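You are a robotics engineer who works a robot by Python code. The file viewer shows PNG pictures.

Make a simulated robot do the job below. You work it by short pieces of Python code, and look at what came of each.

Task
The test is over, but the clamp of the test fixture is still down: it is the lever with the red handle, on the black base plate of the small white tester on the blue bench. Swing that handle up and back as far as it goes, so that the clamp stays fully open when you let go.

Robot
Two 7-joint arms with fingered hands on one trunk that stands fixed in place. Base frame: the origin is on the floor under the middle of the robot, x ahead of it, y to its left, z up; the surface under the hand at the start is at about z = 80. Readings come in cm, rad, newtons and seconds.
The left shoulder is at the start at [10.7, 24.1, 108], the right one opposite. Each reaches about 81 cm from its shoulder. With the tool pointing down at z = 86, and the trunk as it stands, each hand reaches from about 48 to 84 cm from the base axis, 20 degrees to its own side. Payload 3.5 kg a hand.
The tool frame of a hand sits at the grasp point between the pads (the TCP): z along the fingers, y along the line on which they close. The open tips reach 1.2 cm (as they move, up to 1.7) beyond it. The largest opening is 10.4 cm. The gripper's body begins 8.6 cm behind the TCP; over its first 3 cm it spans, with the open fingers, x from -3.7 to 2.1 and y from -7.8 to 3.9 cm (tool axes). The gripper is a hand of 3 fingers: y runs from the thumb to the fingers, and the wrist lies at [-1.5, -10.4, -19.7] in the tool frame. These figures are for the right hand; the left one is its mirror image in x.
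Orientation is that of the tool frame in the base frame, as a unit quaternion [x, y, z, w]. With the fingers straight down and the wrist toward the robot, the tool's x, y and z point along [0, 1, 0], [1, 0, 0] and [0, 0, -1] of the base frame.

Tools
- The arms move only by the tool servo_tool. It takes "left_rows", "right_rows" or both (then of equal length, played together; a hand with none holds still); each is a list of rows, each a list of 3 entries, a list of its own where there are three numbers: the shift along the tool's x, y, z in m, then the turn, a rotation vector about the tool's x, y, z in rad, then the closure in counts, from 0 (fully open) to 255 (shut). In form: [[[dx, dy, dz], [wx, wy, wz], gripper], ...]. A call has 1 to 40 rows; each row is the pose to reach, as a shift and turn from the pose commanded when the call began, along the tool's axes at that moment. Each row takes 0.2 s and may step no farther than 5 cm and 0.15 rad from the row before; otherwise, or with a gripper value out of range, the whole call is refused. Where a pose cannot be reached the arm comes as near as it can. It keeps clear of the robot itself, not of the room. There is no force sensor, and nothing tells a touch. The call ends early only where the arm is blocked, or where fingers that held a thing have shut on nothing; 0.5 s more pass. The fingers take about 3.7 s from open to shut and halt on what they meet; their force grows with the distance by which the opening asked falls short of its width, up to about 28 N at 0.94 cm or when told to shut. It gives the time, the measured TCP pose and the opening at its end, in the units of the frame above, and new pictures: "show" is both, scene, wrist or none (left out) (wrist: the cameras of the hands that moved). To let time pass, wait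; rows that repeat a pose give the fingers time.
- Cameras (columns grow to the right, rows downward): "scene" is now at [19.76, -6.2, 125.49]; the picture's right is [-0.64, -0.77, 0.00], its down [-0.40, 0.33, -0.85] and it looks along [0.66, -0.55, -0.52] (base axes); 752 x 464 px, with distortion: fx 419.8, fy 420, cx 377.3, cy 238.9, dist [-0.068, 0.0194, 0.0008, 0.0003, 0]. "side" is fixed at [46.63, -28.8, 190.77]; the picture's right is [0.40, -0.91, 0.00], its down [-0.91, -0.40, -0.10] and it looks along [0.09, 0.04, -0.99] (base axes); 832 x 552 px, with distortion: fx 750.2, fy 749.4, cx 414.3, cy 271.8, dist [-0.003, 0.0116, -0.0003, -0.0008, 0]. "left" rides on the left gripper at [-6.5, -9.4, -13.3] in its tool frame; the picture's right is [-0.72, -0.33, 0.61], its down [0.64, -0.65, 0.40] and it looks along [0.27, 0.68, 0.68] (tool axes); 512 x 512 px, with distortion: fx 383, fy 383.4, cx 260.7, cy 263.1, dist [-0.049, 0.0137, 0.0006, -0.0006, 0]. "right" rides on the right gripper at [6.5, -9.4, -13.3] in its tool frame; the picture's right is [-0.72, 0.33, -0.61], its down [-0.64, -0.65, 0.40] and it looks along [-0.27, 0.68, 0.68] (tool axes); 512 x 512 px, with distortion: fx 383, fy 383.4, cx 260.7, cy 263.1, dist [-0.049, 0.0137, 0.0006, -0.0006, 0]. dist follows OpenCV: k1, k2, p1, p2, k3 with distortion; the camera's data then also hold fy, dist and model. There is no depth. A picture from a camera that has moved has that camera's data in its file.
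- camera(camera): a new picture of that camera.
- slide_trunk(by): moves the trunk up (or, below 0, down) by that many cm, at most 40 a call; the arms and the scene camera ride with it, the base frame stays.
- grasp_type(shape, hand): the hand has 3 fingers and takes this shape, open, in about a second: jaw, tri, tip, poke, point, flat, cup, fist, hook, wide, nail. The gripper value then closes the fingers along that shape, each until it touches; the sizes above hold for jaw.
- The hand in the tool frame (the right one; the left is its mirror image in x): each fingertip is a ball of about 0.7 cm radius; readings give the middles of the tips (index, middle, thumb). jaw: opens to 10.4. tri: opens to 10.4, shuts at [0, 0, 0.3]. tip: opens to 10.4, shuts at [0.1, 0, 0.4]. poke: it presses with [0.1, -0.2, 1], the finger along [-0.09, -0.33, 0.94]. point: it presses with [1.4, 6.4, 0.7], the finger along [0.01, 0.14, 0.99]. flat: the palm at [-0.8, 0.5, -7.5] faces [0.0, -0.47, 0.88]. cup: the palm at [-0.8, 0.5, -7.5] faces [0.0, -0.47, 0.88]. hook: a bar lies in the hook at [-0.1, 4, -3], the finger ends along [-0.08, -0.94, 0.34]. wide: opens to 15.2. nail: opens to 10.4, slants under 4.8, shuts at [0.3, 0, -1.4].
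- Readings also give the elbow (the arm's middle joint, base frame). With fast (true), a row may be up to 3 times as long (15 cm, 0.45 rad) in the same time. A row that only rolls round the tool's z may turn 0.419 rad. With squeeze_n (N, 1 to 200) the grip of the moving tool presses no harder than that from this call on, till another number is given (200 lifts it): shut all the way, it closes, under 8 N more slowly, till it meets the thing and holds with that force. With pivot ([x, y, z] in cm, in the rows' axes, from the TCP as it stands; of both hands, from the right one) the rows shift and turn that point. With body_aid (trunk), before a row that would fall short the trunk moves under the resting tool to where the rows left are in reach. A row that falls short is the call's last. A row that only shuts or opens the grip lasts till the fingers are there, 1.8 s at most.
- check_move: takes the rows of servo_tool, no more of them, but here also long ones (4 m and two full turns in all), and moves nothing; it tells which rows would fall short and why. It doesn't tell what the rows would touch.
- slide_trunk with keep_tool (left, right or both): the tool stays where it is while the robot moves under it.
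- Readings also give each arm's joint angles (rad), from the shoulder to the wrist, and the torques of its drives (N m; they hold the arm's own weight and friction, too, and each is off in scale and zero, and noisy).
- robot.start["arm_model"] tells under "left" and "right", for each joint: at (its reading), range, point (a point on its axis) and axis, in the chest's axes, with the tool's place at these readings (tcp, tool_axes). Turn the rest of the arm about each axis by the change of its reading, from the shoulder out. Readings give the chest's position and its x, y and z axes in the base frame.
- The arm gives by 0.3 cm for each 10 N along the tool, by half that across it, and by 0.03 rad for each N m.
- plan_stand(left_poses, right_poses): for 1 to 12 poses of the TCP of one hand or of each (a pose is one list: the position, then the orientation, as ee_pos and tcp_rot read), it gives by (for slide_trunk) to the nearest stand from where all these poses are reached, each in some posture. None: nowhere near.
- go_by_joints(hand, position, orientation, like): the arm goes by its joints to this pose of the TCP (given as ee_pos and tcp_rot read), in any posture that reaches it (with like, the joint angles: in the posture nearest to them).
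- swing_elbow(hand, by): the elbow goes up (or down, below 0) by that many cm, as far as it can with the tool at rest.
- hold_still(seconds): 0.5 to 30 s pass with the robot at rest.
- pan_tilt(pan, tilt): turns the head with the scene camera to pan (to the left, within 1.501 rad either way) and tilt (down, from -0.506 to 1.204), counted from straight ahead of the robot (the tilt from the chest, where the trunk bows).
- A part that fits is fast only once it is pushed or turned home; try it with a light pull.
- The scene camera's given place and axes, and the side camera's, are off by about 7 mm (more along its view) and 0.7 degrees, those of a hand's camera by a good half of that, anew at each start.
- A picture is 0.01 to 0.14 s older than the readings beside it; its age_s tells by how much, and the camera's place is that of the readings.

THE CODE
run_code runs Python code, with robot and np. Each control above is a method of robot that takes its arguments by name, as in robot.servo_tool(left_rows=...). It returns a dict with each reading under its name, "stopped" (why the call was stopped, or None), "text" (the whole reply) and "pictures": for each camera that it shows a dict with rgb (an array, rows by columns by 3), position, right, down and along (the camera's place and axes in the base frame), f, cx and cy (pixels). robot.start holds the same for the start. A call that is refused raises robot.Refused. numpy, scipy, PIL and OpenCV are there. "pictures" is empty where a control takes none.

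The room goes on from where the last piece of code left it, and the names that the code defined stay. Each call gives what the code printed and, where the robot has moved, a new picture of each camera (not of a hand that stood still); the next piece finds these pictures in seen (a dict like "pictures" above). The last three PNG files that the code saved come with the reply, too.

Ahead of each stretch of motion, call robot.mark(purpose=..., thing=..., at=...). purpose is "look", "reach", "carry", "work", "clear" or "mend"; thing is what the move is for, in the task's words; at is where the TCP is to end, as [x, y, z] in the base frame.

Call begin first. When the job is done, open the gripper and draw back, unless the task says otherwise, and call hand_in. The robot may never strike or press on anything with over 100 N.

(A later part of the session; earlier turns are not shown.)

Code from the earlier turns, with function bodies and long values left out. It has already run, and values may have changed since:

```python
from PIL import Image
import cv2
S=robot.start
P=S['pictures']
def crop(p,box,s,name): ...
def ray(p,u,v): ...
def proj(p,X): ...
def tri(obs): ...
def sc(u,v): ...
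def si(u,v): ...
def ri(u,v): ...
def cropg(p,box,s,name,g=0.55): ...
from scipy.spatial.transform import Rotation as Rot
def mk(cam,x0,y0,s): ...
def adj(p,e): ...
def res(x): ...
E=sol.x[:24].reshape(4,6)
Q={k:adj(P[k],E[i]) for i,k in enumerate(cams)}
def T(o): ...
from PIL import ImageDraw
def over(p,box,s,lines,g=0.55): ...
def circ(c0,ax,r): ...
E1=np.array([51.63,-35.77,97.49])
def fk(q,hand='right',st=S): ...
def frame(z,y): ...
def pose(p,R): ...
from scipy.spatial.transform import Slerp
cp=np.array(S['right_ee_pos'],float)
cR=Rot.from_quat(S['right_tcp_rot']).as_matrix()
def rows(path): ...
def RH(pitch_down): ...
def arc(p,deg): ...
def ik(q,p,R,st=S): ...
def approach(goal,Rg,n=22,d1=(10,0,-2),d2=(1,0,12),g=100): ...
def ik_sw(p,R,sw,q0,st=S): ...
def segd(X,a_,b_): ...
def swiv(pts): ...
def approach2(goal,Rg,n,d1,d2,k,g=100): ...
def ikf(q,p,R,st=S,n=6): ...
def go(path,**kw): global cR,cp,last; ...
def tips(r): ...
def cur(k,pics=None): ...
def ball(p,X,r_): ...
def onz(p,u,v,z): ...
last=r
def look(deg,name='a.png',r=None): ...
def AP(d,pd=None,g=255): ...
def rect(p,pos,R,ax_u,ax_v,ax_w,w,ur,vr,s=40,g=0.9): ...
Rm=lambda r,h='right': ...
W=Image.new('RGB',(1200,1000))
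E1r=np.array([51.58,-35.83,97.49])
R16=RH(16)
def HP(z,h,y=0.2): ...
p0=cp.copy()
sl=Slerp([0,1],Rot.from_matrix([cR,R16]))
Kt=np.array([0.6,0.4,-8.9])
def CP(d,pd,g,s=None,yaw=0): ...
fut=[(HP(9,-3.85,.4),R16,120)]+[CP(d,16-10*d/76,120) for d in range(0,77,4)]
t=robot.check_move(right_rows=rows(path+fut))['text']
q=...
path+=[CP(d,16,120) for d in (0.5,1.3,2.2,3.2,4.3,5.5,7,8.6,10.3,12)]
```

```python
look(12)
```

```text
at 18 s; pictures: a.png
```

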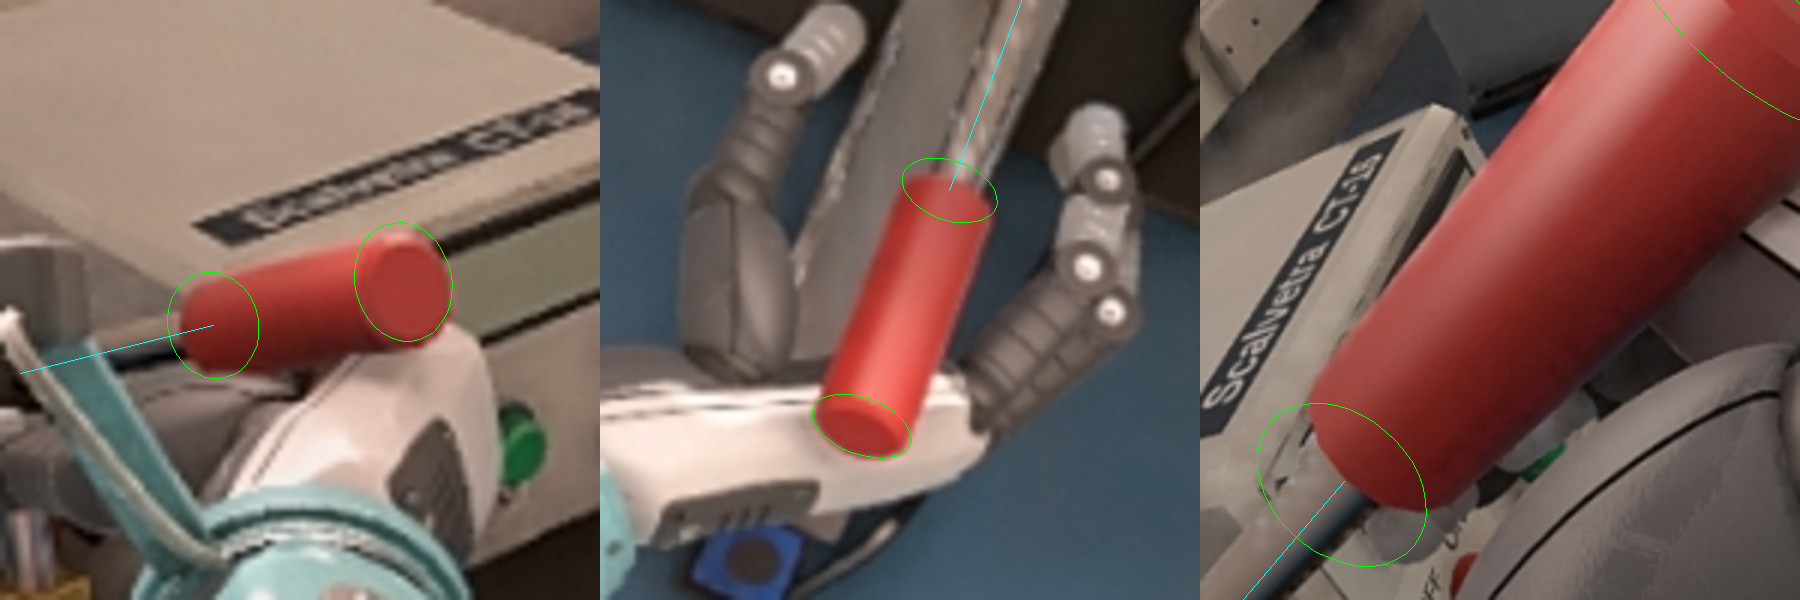

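```python
PD=lambda d: float(np.interp(d,[12,24,50,76],[16,14,5,5]))
GG=lambda d: float(np.interp(d,[12,22,46],[120,120,205]))
path=[CP(d,PD(d),GG(d)) for d in (13.5,16,19,22,25,28,31,34,37,39.5,42,44,45.3,46)]
print(robot.check_move(right_rows=rows(path))['text'])
r=go(path)
```

```text
every row is in reach
right fingertips at the last pose, as now bent (base frame): [[75.4, -38.9, 109.0], [75.2, -39.0, 107.3], [75.2, -32.0, 108.4]]
stopped None | pos [ 74.91 -35.45 108.33] err [ 0.03 -0.02 -0.06] rot err [ 0.003  0.007 -0.   ]
   time 21.3
   right_width 1.91
   right_fingertips [[0.53, 1.48, 0.4], [-1.11, 1.74, 0.34], [-0.02, -1.64, 0.26]]
   right_joint angles [1.171, 0.429, -0.456, 1.609, -0.431, -1.354, 2.344]
   right_joint torques [15.06, 0.48, 2.37, 3.81, -0.74, 0.91, 0.05]
   right_elbow [34.79, -35.46, 93.25]
   chest position [8.73, -0.04, 108.56]
at 21 s; pictures: scene, right, side
```

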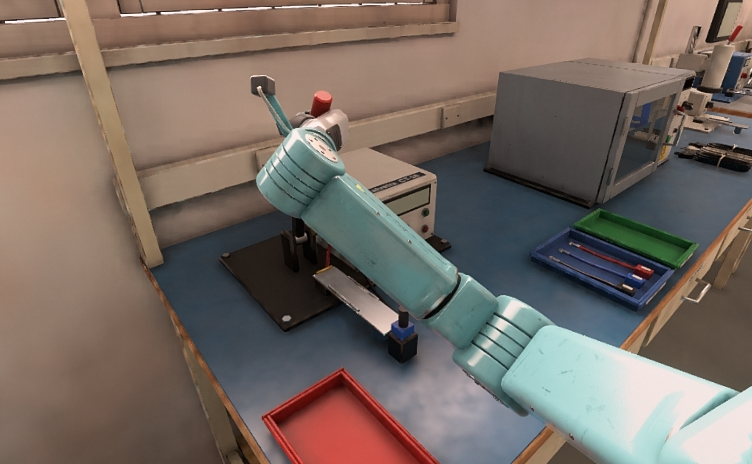

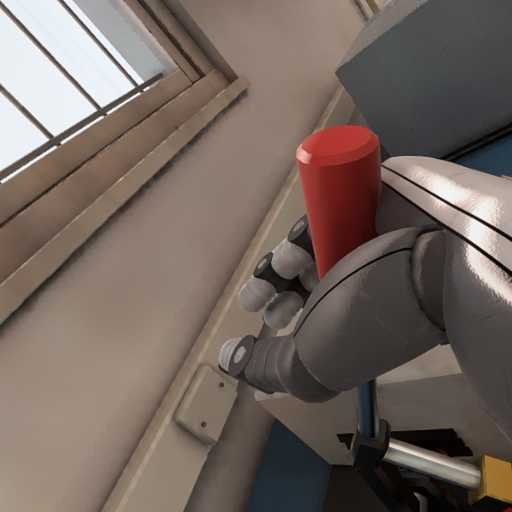

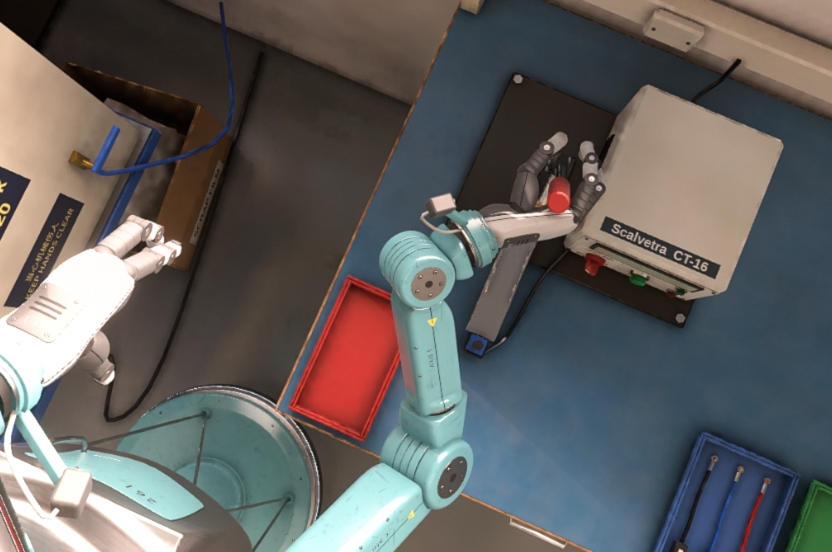

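```python
look(46)
```

```text
at 21 s; pictures: a.png
```

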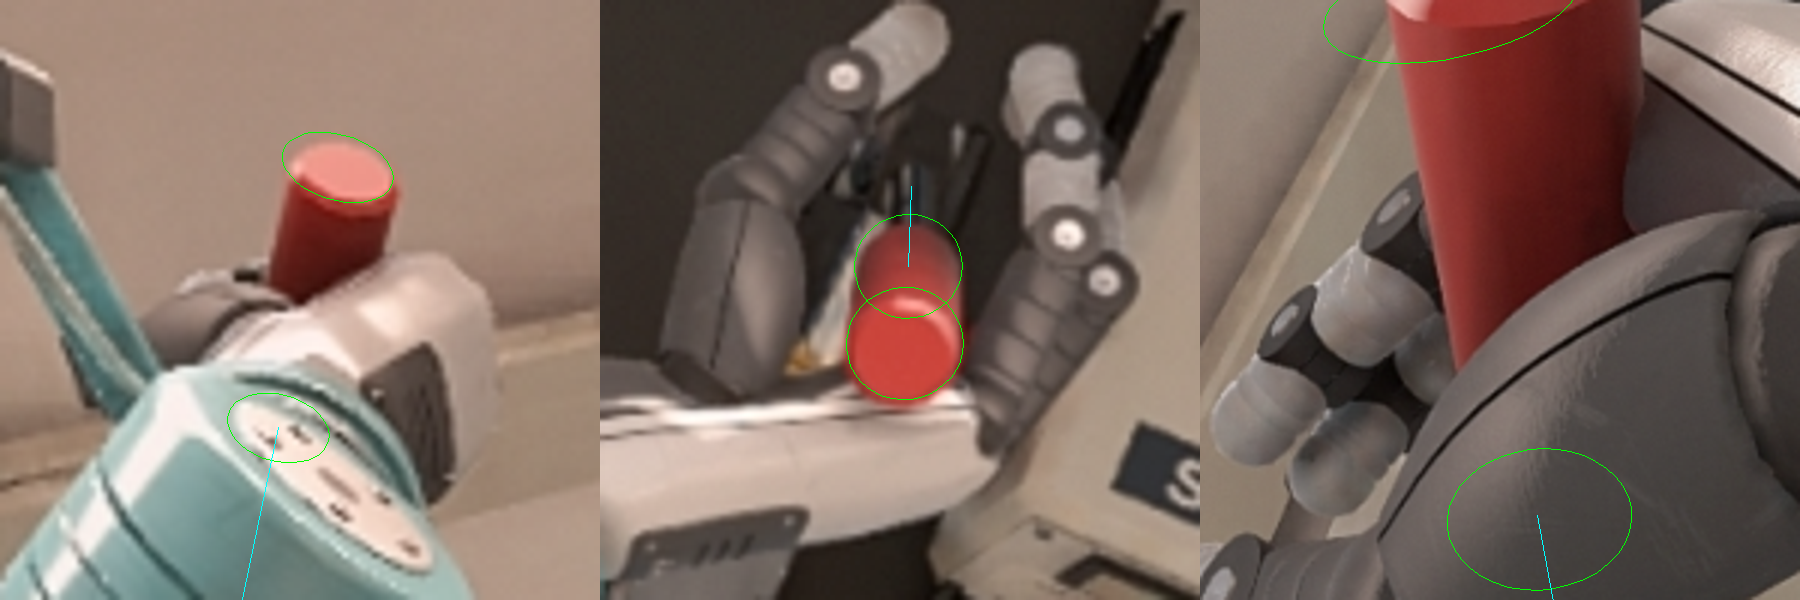

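```python
def lagof(r,d):
    p=CP(d,PD(d),0)[0];t=np.radians(16+d);n=np.array([np.sin(t),0,np.cos(t)])
    return float((p-np.array(r['right_ee_pos']))@n)
dcur=46
for dn_ in (50,54,58,62,66,70,74):
    r=go([CP(d,PD(d),232) for d in np.linspace(dcur,dn_,4)[1:]]);dcur=dn_
    print('==',dcur,'lag',round(lagof(r,dcur),2))
    if r['stopped'] or lagof(r,dcur)>0.2:break
```

```text
stopped None | pos [ 76.69 -35.39 109.3 ] err [ 0.14  0.04 -0.06] rot err [-0.001 -0.004  0.004]
   time 22.2
   right_width 0.9
   right_fingertips [[0.58, 1.13, 0.42], [-1.03, 1.18, 0.39], [0.02, -1.21, 0.26]]
   right_joint angles [1.215, 0.401, -0.459, 1.517, -0.457, -1.29, 2.372]
   right_joint torques [15.18, 0.58, 2.48, 4.07, -0.77, 0.75, 0.08]
   right_elbow [35.39, -34.63, 94.1]
   chest position [8.73, -0.03, 108.56]
== 50 lag -0.1
stopped None | pos [ 78.31 -35.52 110.12] err [ 0.07 -0.09  0.11] rot err [-0.001 -0.004  0.004]
   time 23.2
   right_width 0.83
   right_fingertips [[0.62, 1.21, 0.38], [-1.03, 1.18, 0.39], [0.02, -1.21, 0.26]]
   right_joint angles [1.272, 0.368, -0.464, 1.412, -0.468, -1.244, 2.377]
   right_joint torques [15.91, 0.27, 1.96, 4.02, -0.79, 0.75, 0.11]
   right_elbow [36.49, -33.84, 95.29]
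   chest position [8.74, -0.02, 108.56]
== 54 lag -0.11
stopped None | pos [ 79.88 -35.39 110.47] err [-0.08  0.04 -0.06] rot err [ 0.002 -0.004  0.004]
   time 24.1
   right_width 0.83
   right_fingertips [[0.62, 1.21, 0.38], [-1.03, 1.18, 0.39], [0.02, -1.21, 0.26]]
   right_joint angles [1.321, 0.339, -0.468, 1.311, -0.48, -1.197, 2.389]
   right_joint torques [16.07, 0.01, 1.79, 4.24, -0.72, 0.79, 0.07]
   right_elbow [37.34, -32.87, 96.76]
   chest position [8.73, -0.03, 108.56]
== 58 lag 0.09
stopped None | pos [ 80.93 -36.01 110.91] err [-0.78 -0.58 -0.02] rot err [ 0.007 -0.025 -0.002]
   time 25.1
   right_width 0.83
   right_fingertips [[0.62, 1.21, 0.38], [-1.03, 1.18, 0.39], [0.02, -1.21, 0.26]]
   right_joint angles [1.354, 0.335, -0.489, 1.232, -0.494, -1.15, 2.443]
   right_joint torques [20.26, -5.41, -0.38, 5.16, -0.07, 3.92, -0.59]
   right_elbow [37.53, -32.54, 97.63]
   chest position [8.56, -0.09, 108.63]
== 62 lag 0.76
at 25 s; pictures: scene, right, side
```

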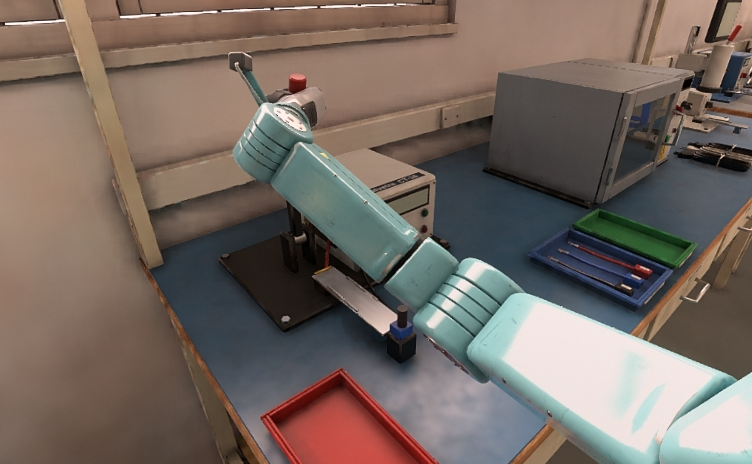

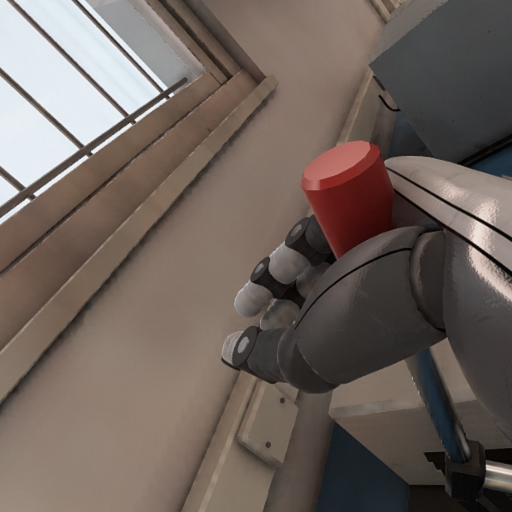

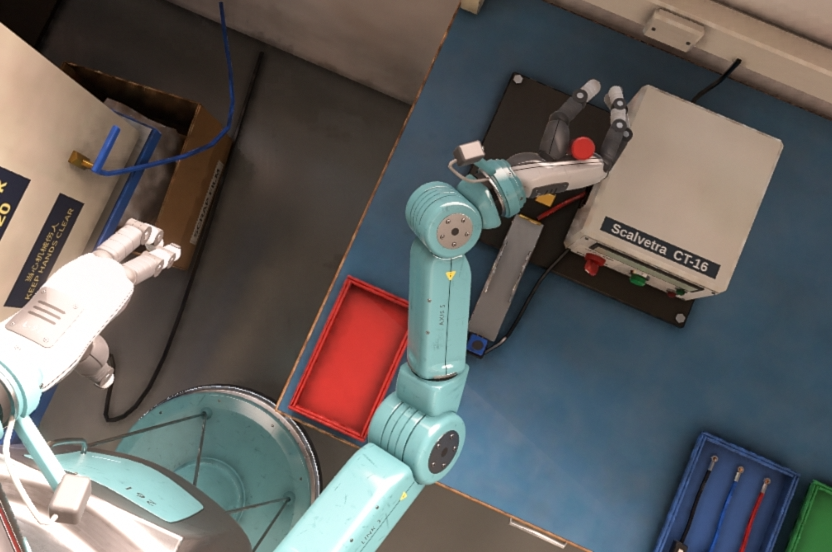

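```python
look(dcur)
```

```text
at 25 s; pictures: a.png
```

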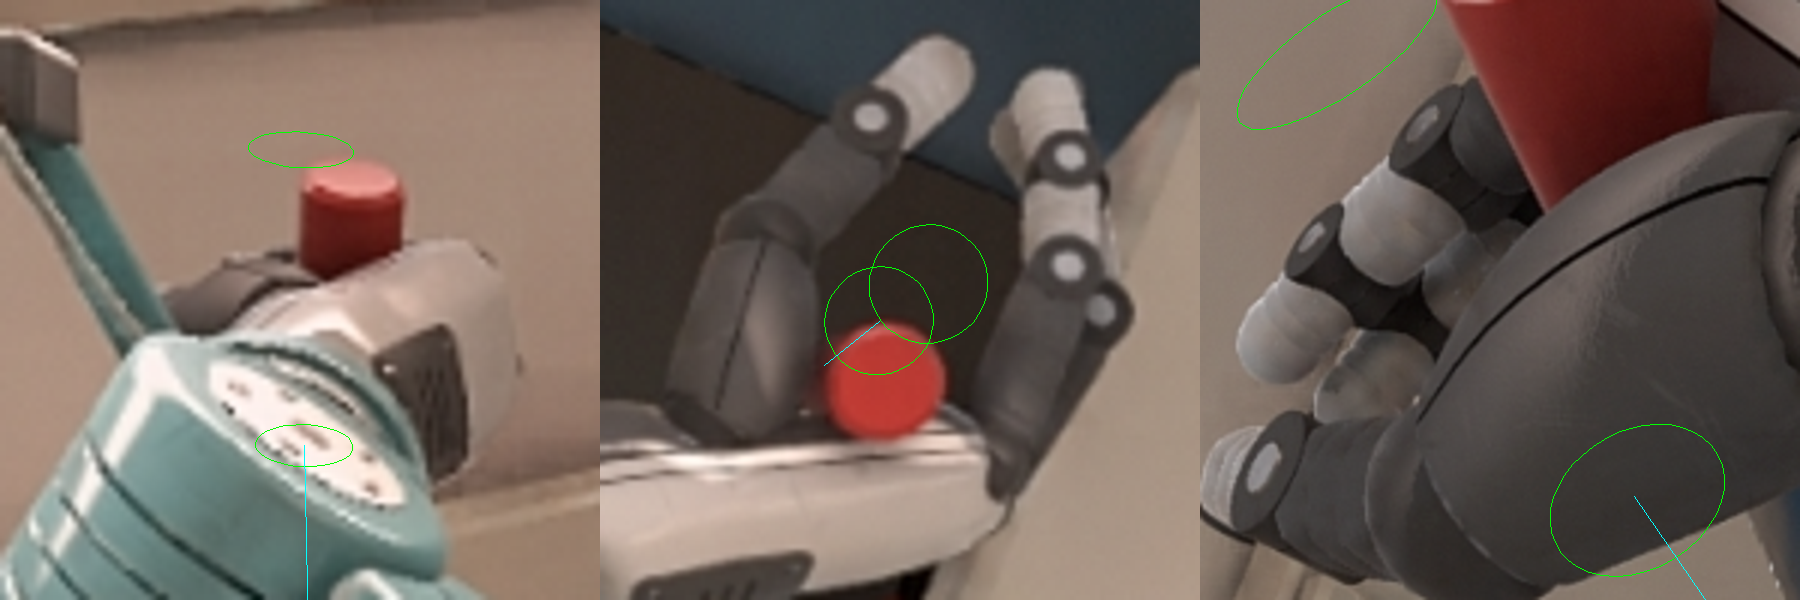

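```python
def angle_side(pic=None):
    p=adj(pic,E[1]) if pic is not None else cur('side')
    a_=p['rgb'].astype(int);m=((a_[...,0]>160)&(a_[...,0]>2*a_[...,1])).astype(np.uint8)
    m[:90]=0;m[240:]=0;m[:,:520]=0;m[:,660:]=0
    n,lab,st,cen=cv2.connectedComponentsWithStats(m);i=1+st[1:,4].argmax()
    ds=np.arange(30,100,.05);uv=proj(p,[arc(E1,d) for d in ds]);e=np.linalg.norm(uv-cen[i],axis=1)
    return round(ds[e.argmin()],2),round(e.min(),2),cen[i].round(2),st[i,4]
print(angle_side())
t,Rt,pts,ax=fk(last['right_joint angles'],'right',last)
c_=t+Rt@np.array([1,0,-7.6])
J=np.cross(ax,(c_-pts)/100)
dt=np.array(last['right_joint torques'])-[16.3,-0.1,1.7,4.3,-0.72,0.79,0.07]
print(np.linalg.lstsq(J,dt,rcond=None)[:2])
```

```text
(np.float64(57.75), np.float64(0.05), array([582.73, 147.65]), np.int32(333))
(array([24.34213212,  5.46228918,  8.05836773]), array([0.15048228]))
at 25 s; pictures: none, as the robot has not moved
```

```python
endp=np.array([60,-35.8,111.5])
robot.mark(purpose='clear',thing='red handle of the clamp',at=list(map(float,endp)))
p0=cp.copy();p1=np.array([77.3,-35.7,110.7])
r=go([(p0+(p1-p0)*s,RH(5),90) for s in np.linspace(1/9,1,9)],show='none')
print(angle_side(robot.camera(camera='side')['pictures']['side']))
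```

```text
stopped None | pos [ 77.29 -35.71 110.84] err [-0.01 -0.01  0.14] rot err [-0.001  0.002  0.004]
   time 27.3
   right_width 6.75
   right_fingertips [[0.6, 3.95, 0.5], [-1.15, 4.05, 0.39], [-0.07, -4.17, 0.3]]
   right_joint angles [1.257, 0.386, -0.45, 1.475, -0.452, -1.281, 2.347]
   right_joint torques [14.89, 1.04, 2.25, 3.9, -0.74, 0.67, 0.04]
   right_elbow [36.41, -34.04, 95.32]
   chest position [8.78, 0.05, 108.56]
(np.float64(57.75), np.float64(0.07), array([582.69, 147.65]), np.int32(338))
at 27 s; pictures: scene, right, side
```

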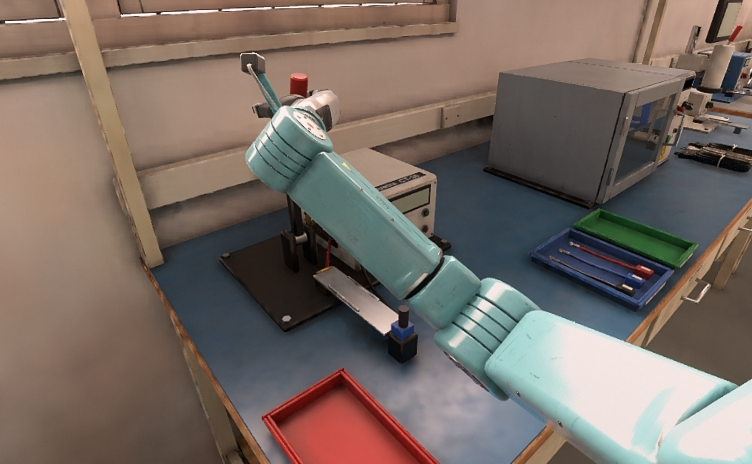

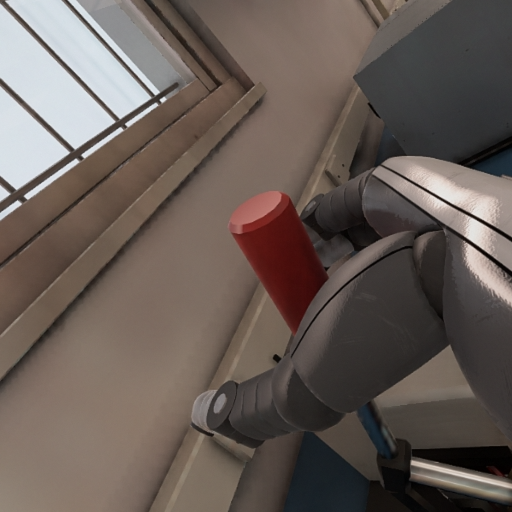

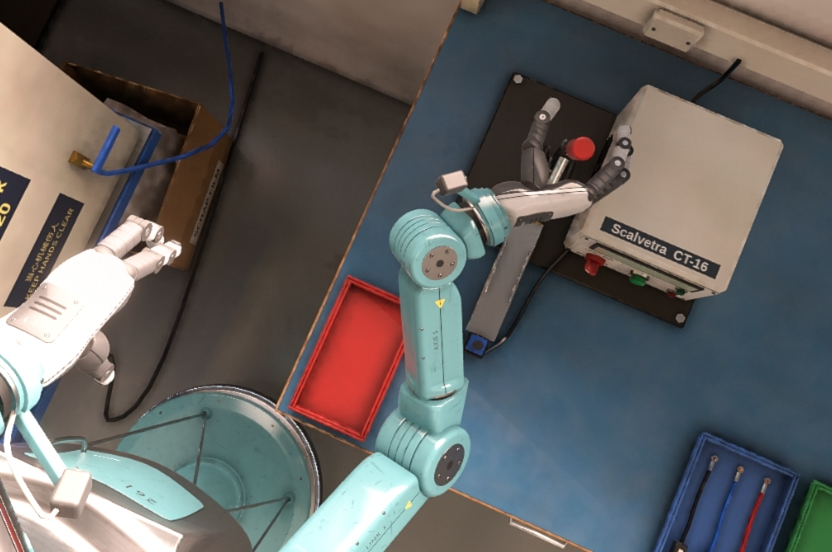

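```python
endp=np.array([59.,-35.8,113.]);p0=cp.copy()
robot.mark(purpose='clear',thing='red handle of the clamp',at=list(map(float,endp)))
path=[(p0+(endp-p0)*(3*t*t-2*t**3),RH(5),0) for t in np.linspace(.1,1,10)]
q=last['right_joint angles'];cl=[]
for p,R,g in path:
    q,e,pts=ikf(q,p,R);cl.append(pts[3][2])
t=robot.check_move(right_rows=rows(path))['text'];print(min(cl),t)
if min(cl)>88 and 'every row is in reach' in t:
    r=go(path)
    print(angle_side(robot.camera(camera='side')['pictures']['side']))
```

```text
91.13338477718989 every row is in reach
right fingertips at the last pose, as now bent (base frame): [[59.5, -39.9, 113.6], [59.4, -40.0, 112.0], [59.4, -31.7, 113.1]]
stopped None | pos [ 59.02 -35.97 113.19] err [ 0.02 -0.17  0.19] rot err [-0.001  0.002  0.001]
   time 29.7
   right_width 9.6
   right_fingertips [[0.55, 5.88, 0.3], [-1.23, 5.93, 0.3], [0.03, -5.9, 0.01]]
   right_joint angles [1.014, 0.607, -0.312, 2.302, -0.316, -1.794, 2.164]
   right_joint torques [11.21, 2.21, 2.03, 1.99, -0.66, 0.75, -0.01]
   right_elbow [30.36, -40.39, 91.54]
   chest position [8.76, -0.02, 108.52]
(np.float64(57.7), np.float64(0.16), array([582.57, 147.78]), np.int32(347))
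at 30 s; pictures: scene, right, side
```

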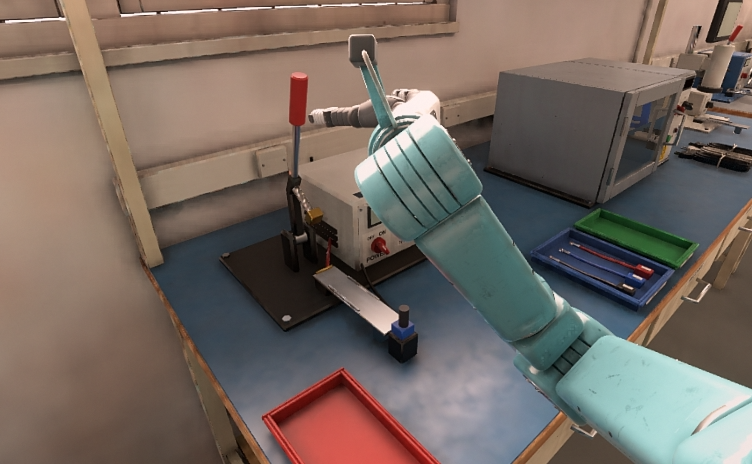

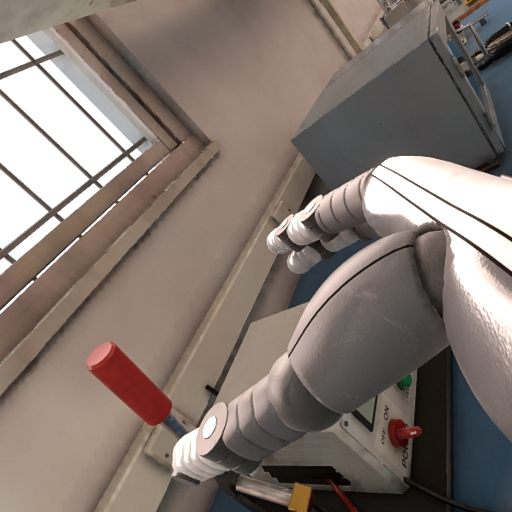

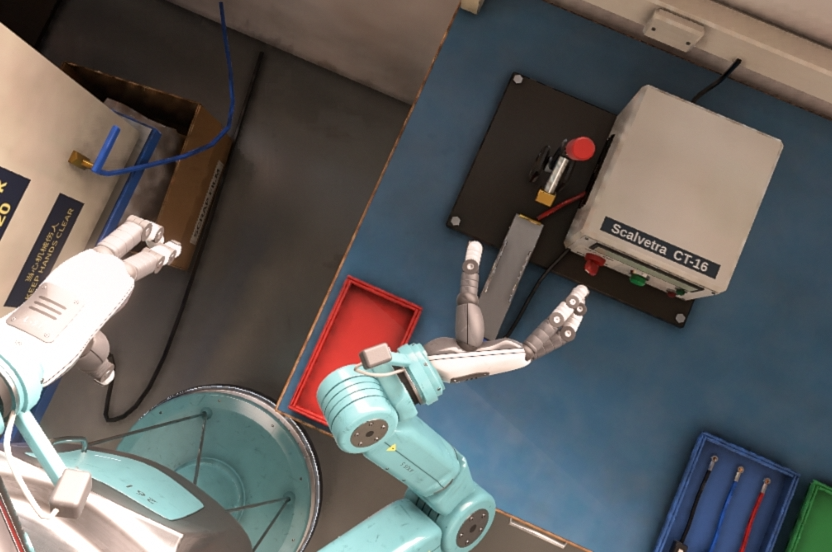

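```python
W=Image.new('RGB',(1680,1200))
for i,p in enumerate([P['scene'],seen['scene']]):
    W.paste(Image.fromarray(p['rgb']).crop((200,60,480,460)).resize((840,1200),Image.BICUBIC),(840*i,0))
W.save('a.png')
W=Image.new('RGB',(1680,840))
for i,p in enumerate([P['side'],seen['side']]):
    W.paste(Image.fromarray(p['rgb']).crop((440,90,720,370)).resize((840,840),Image.BICUBIC),(840*i,0))
W.save('b.png');print(angle_side())
```

```text
(np.float64(57.75), np.float64(0.16), array([582.6 , 147.73]), np.int32(345))
at 30 s; pictures: a.png, b.png
```

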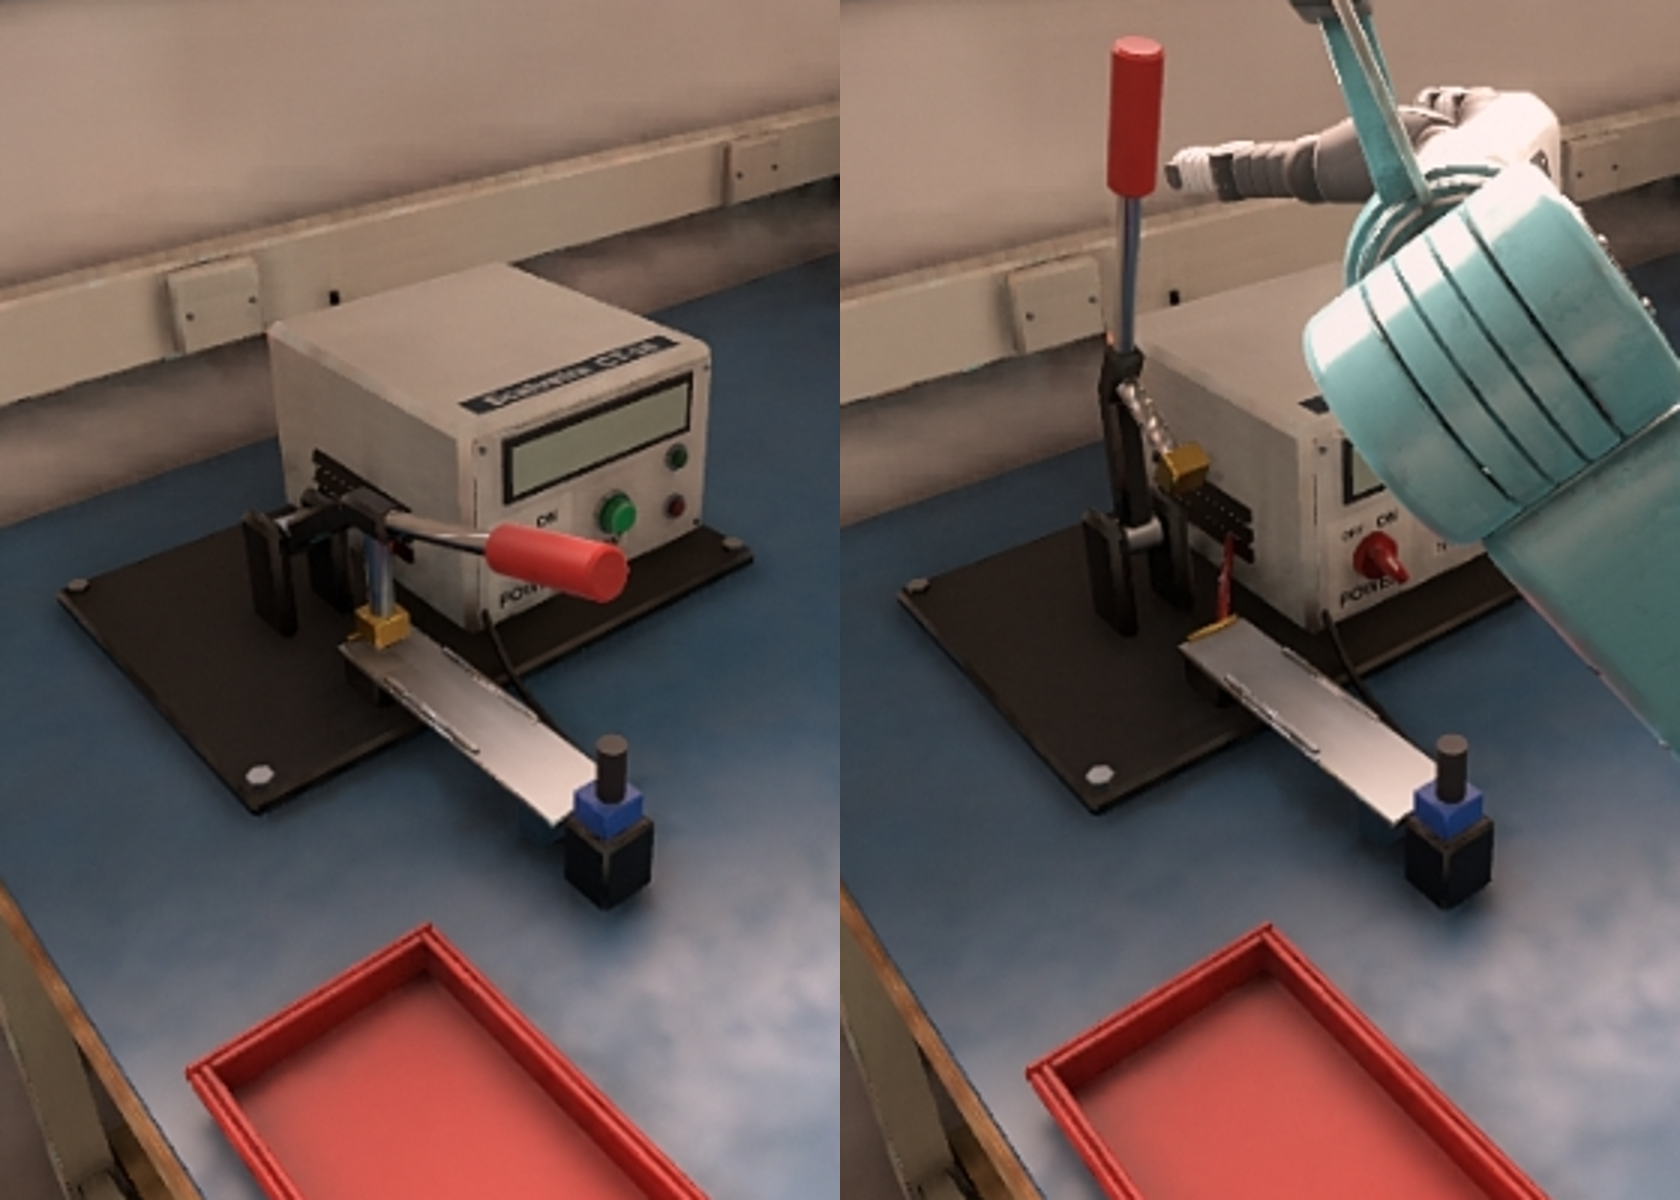

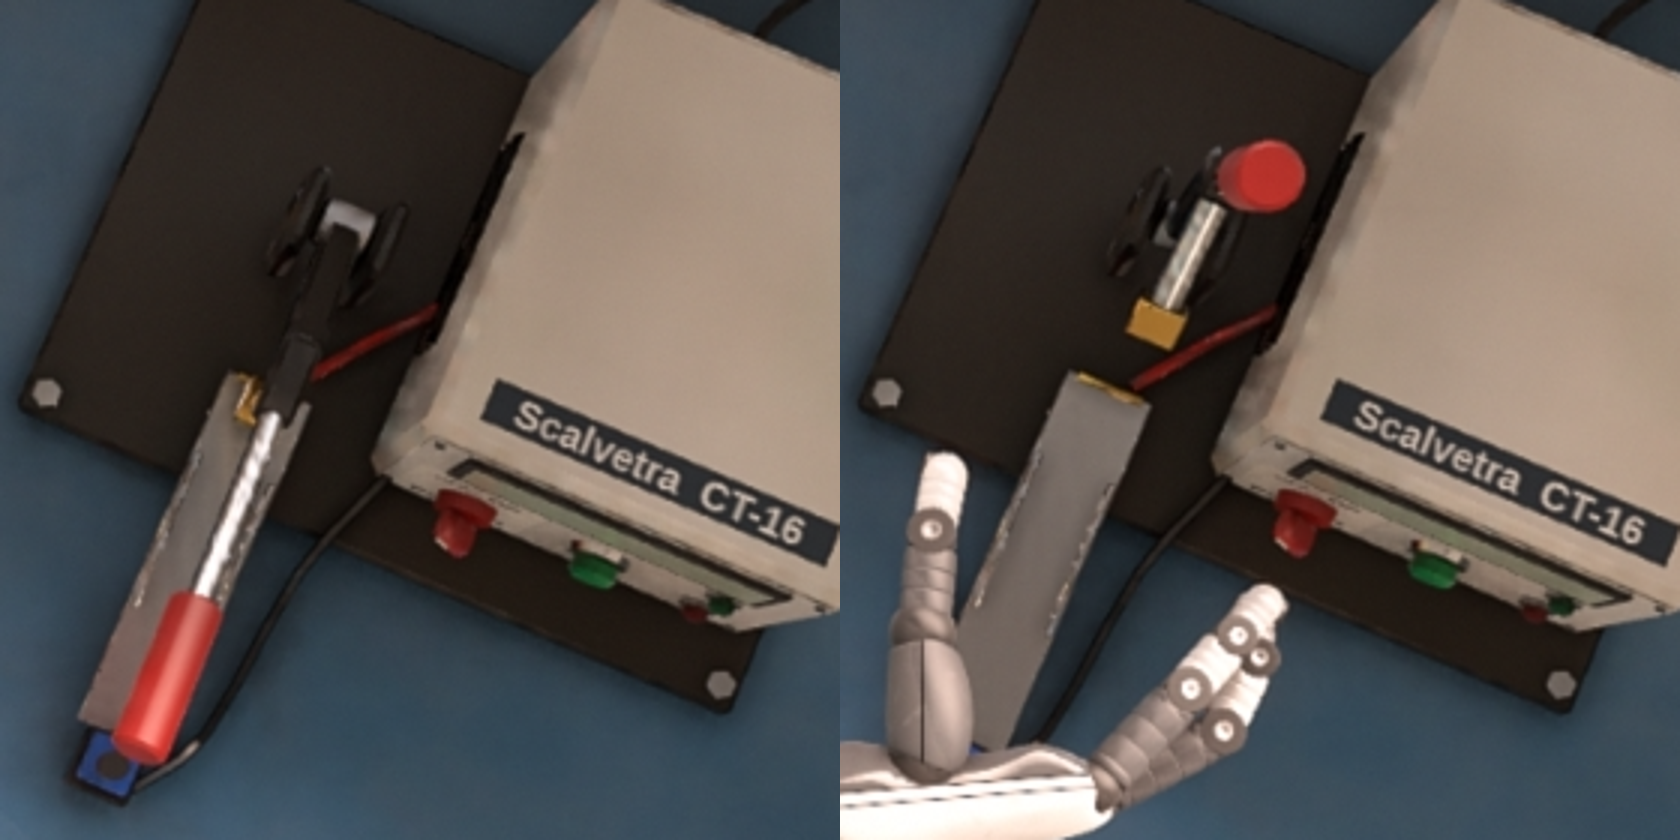

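Request:
hand_in()

```text
Handed in.
```

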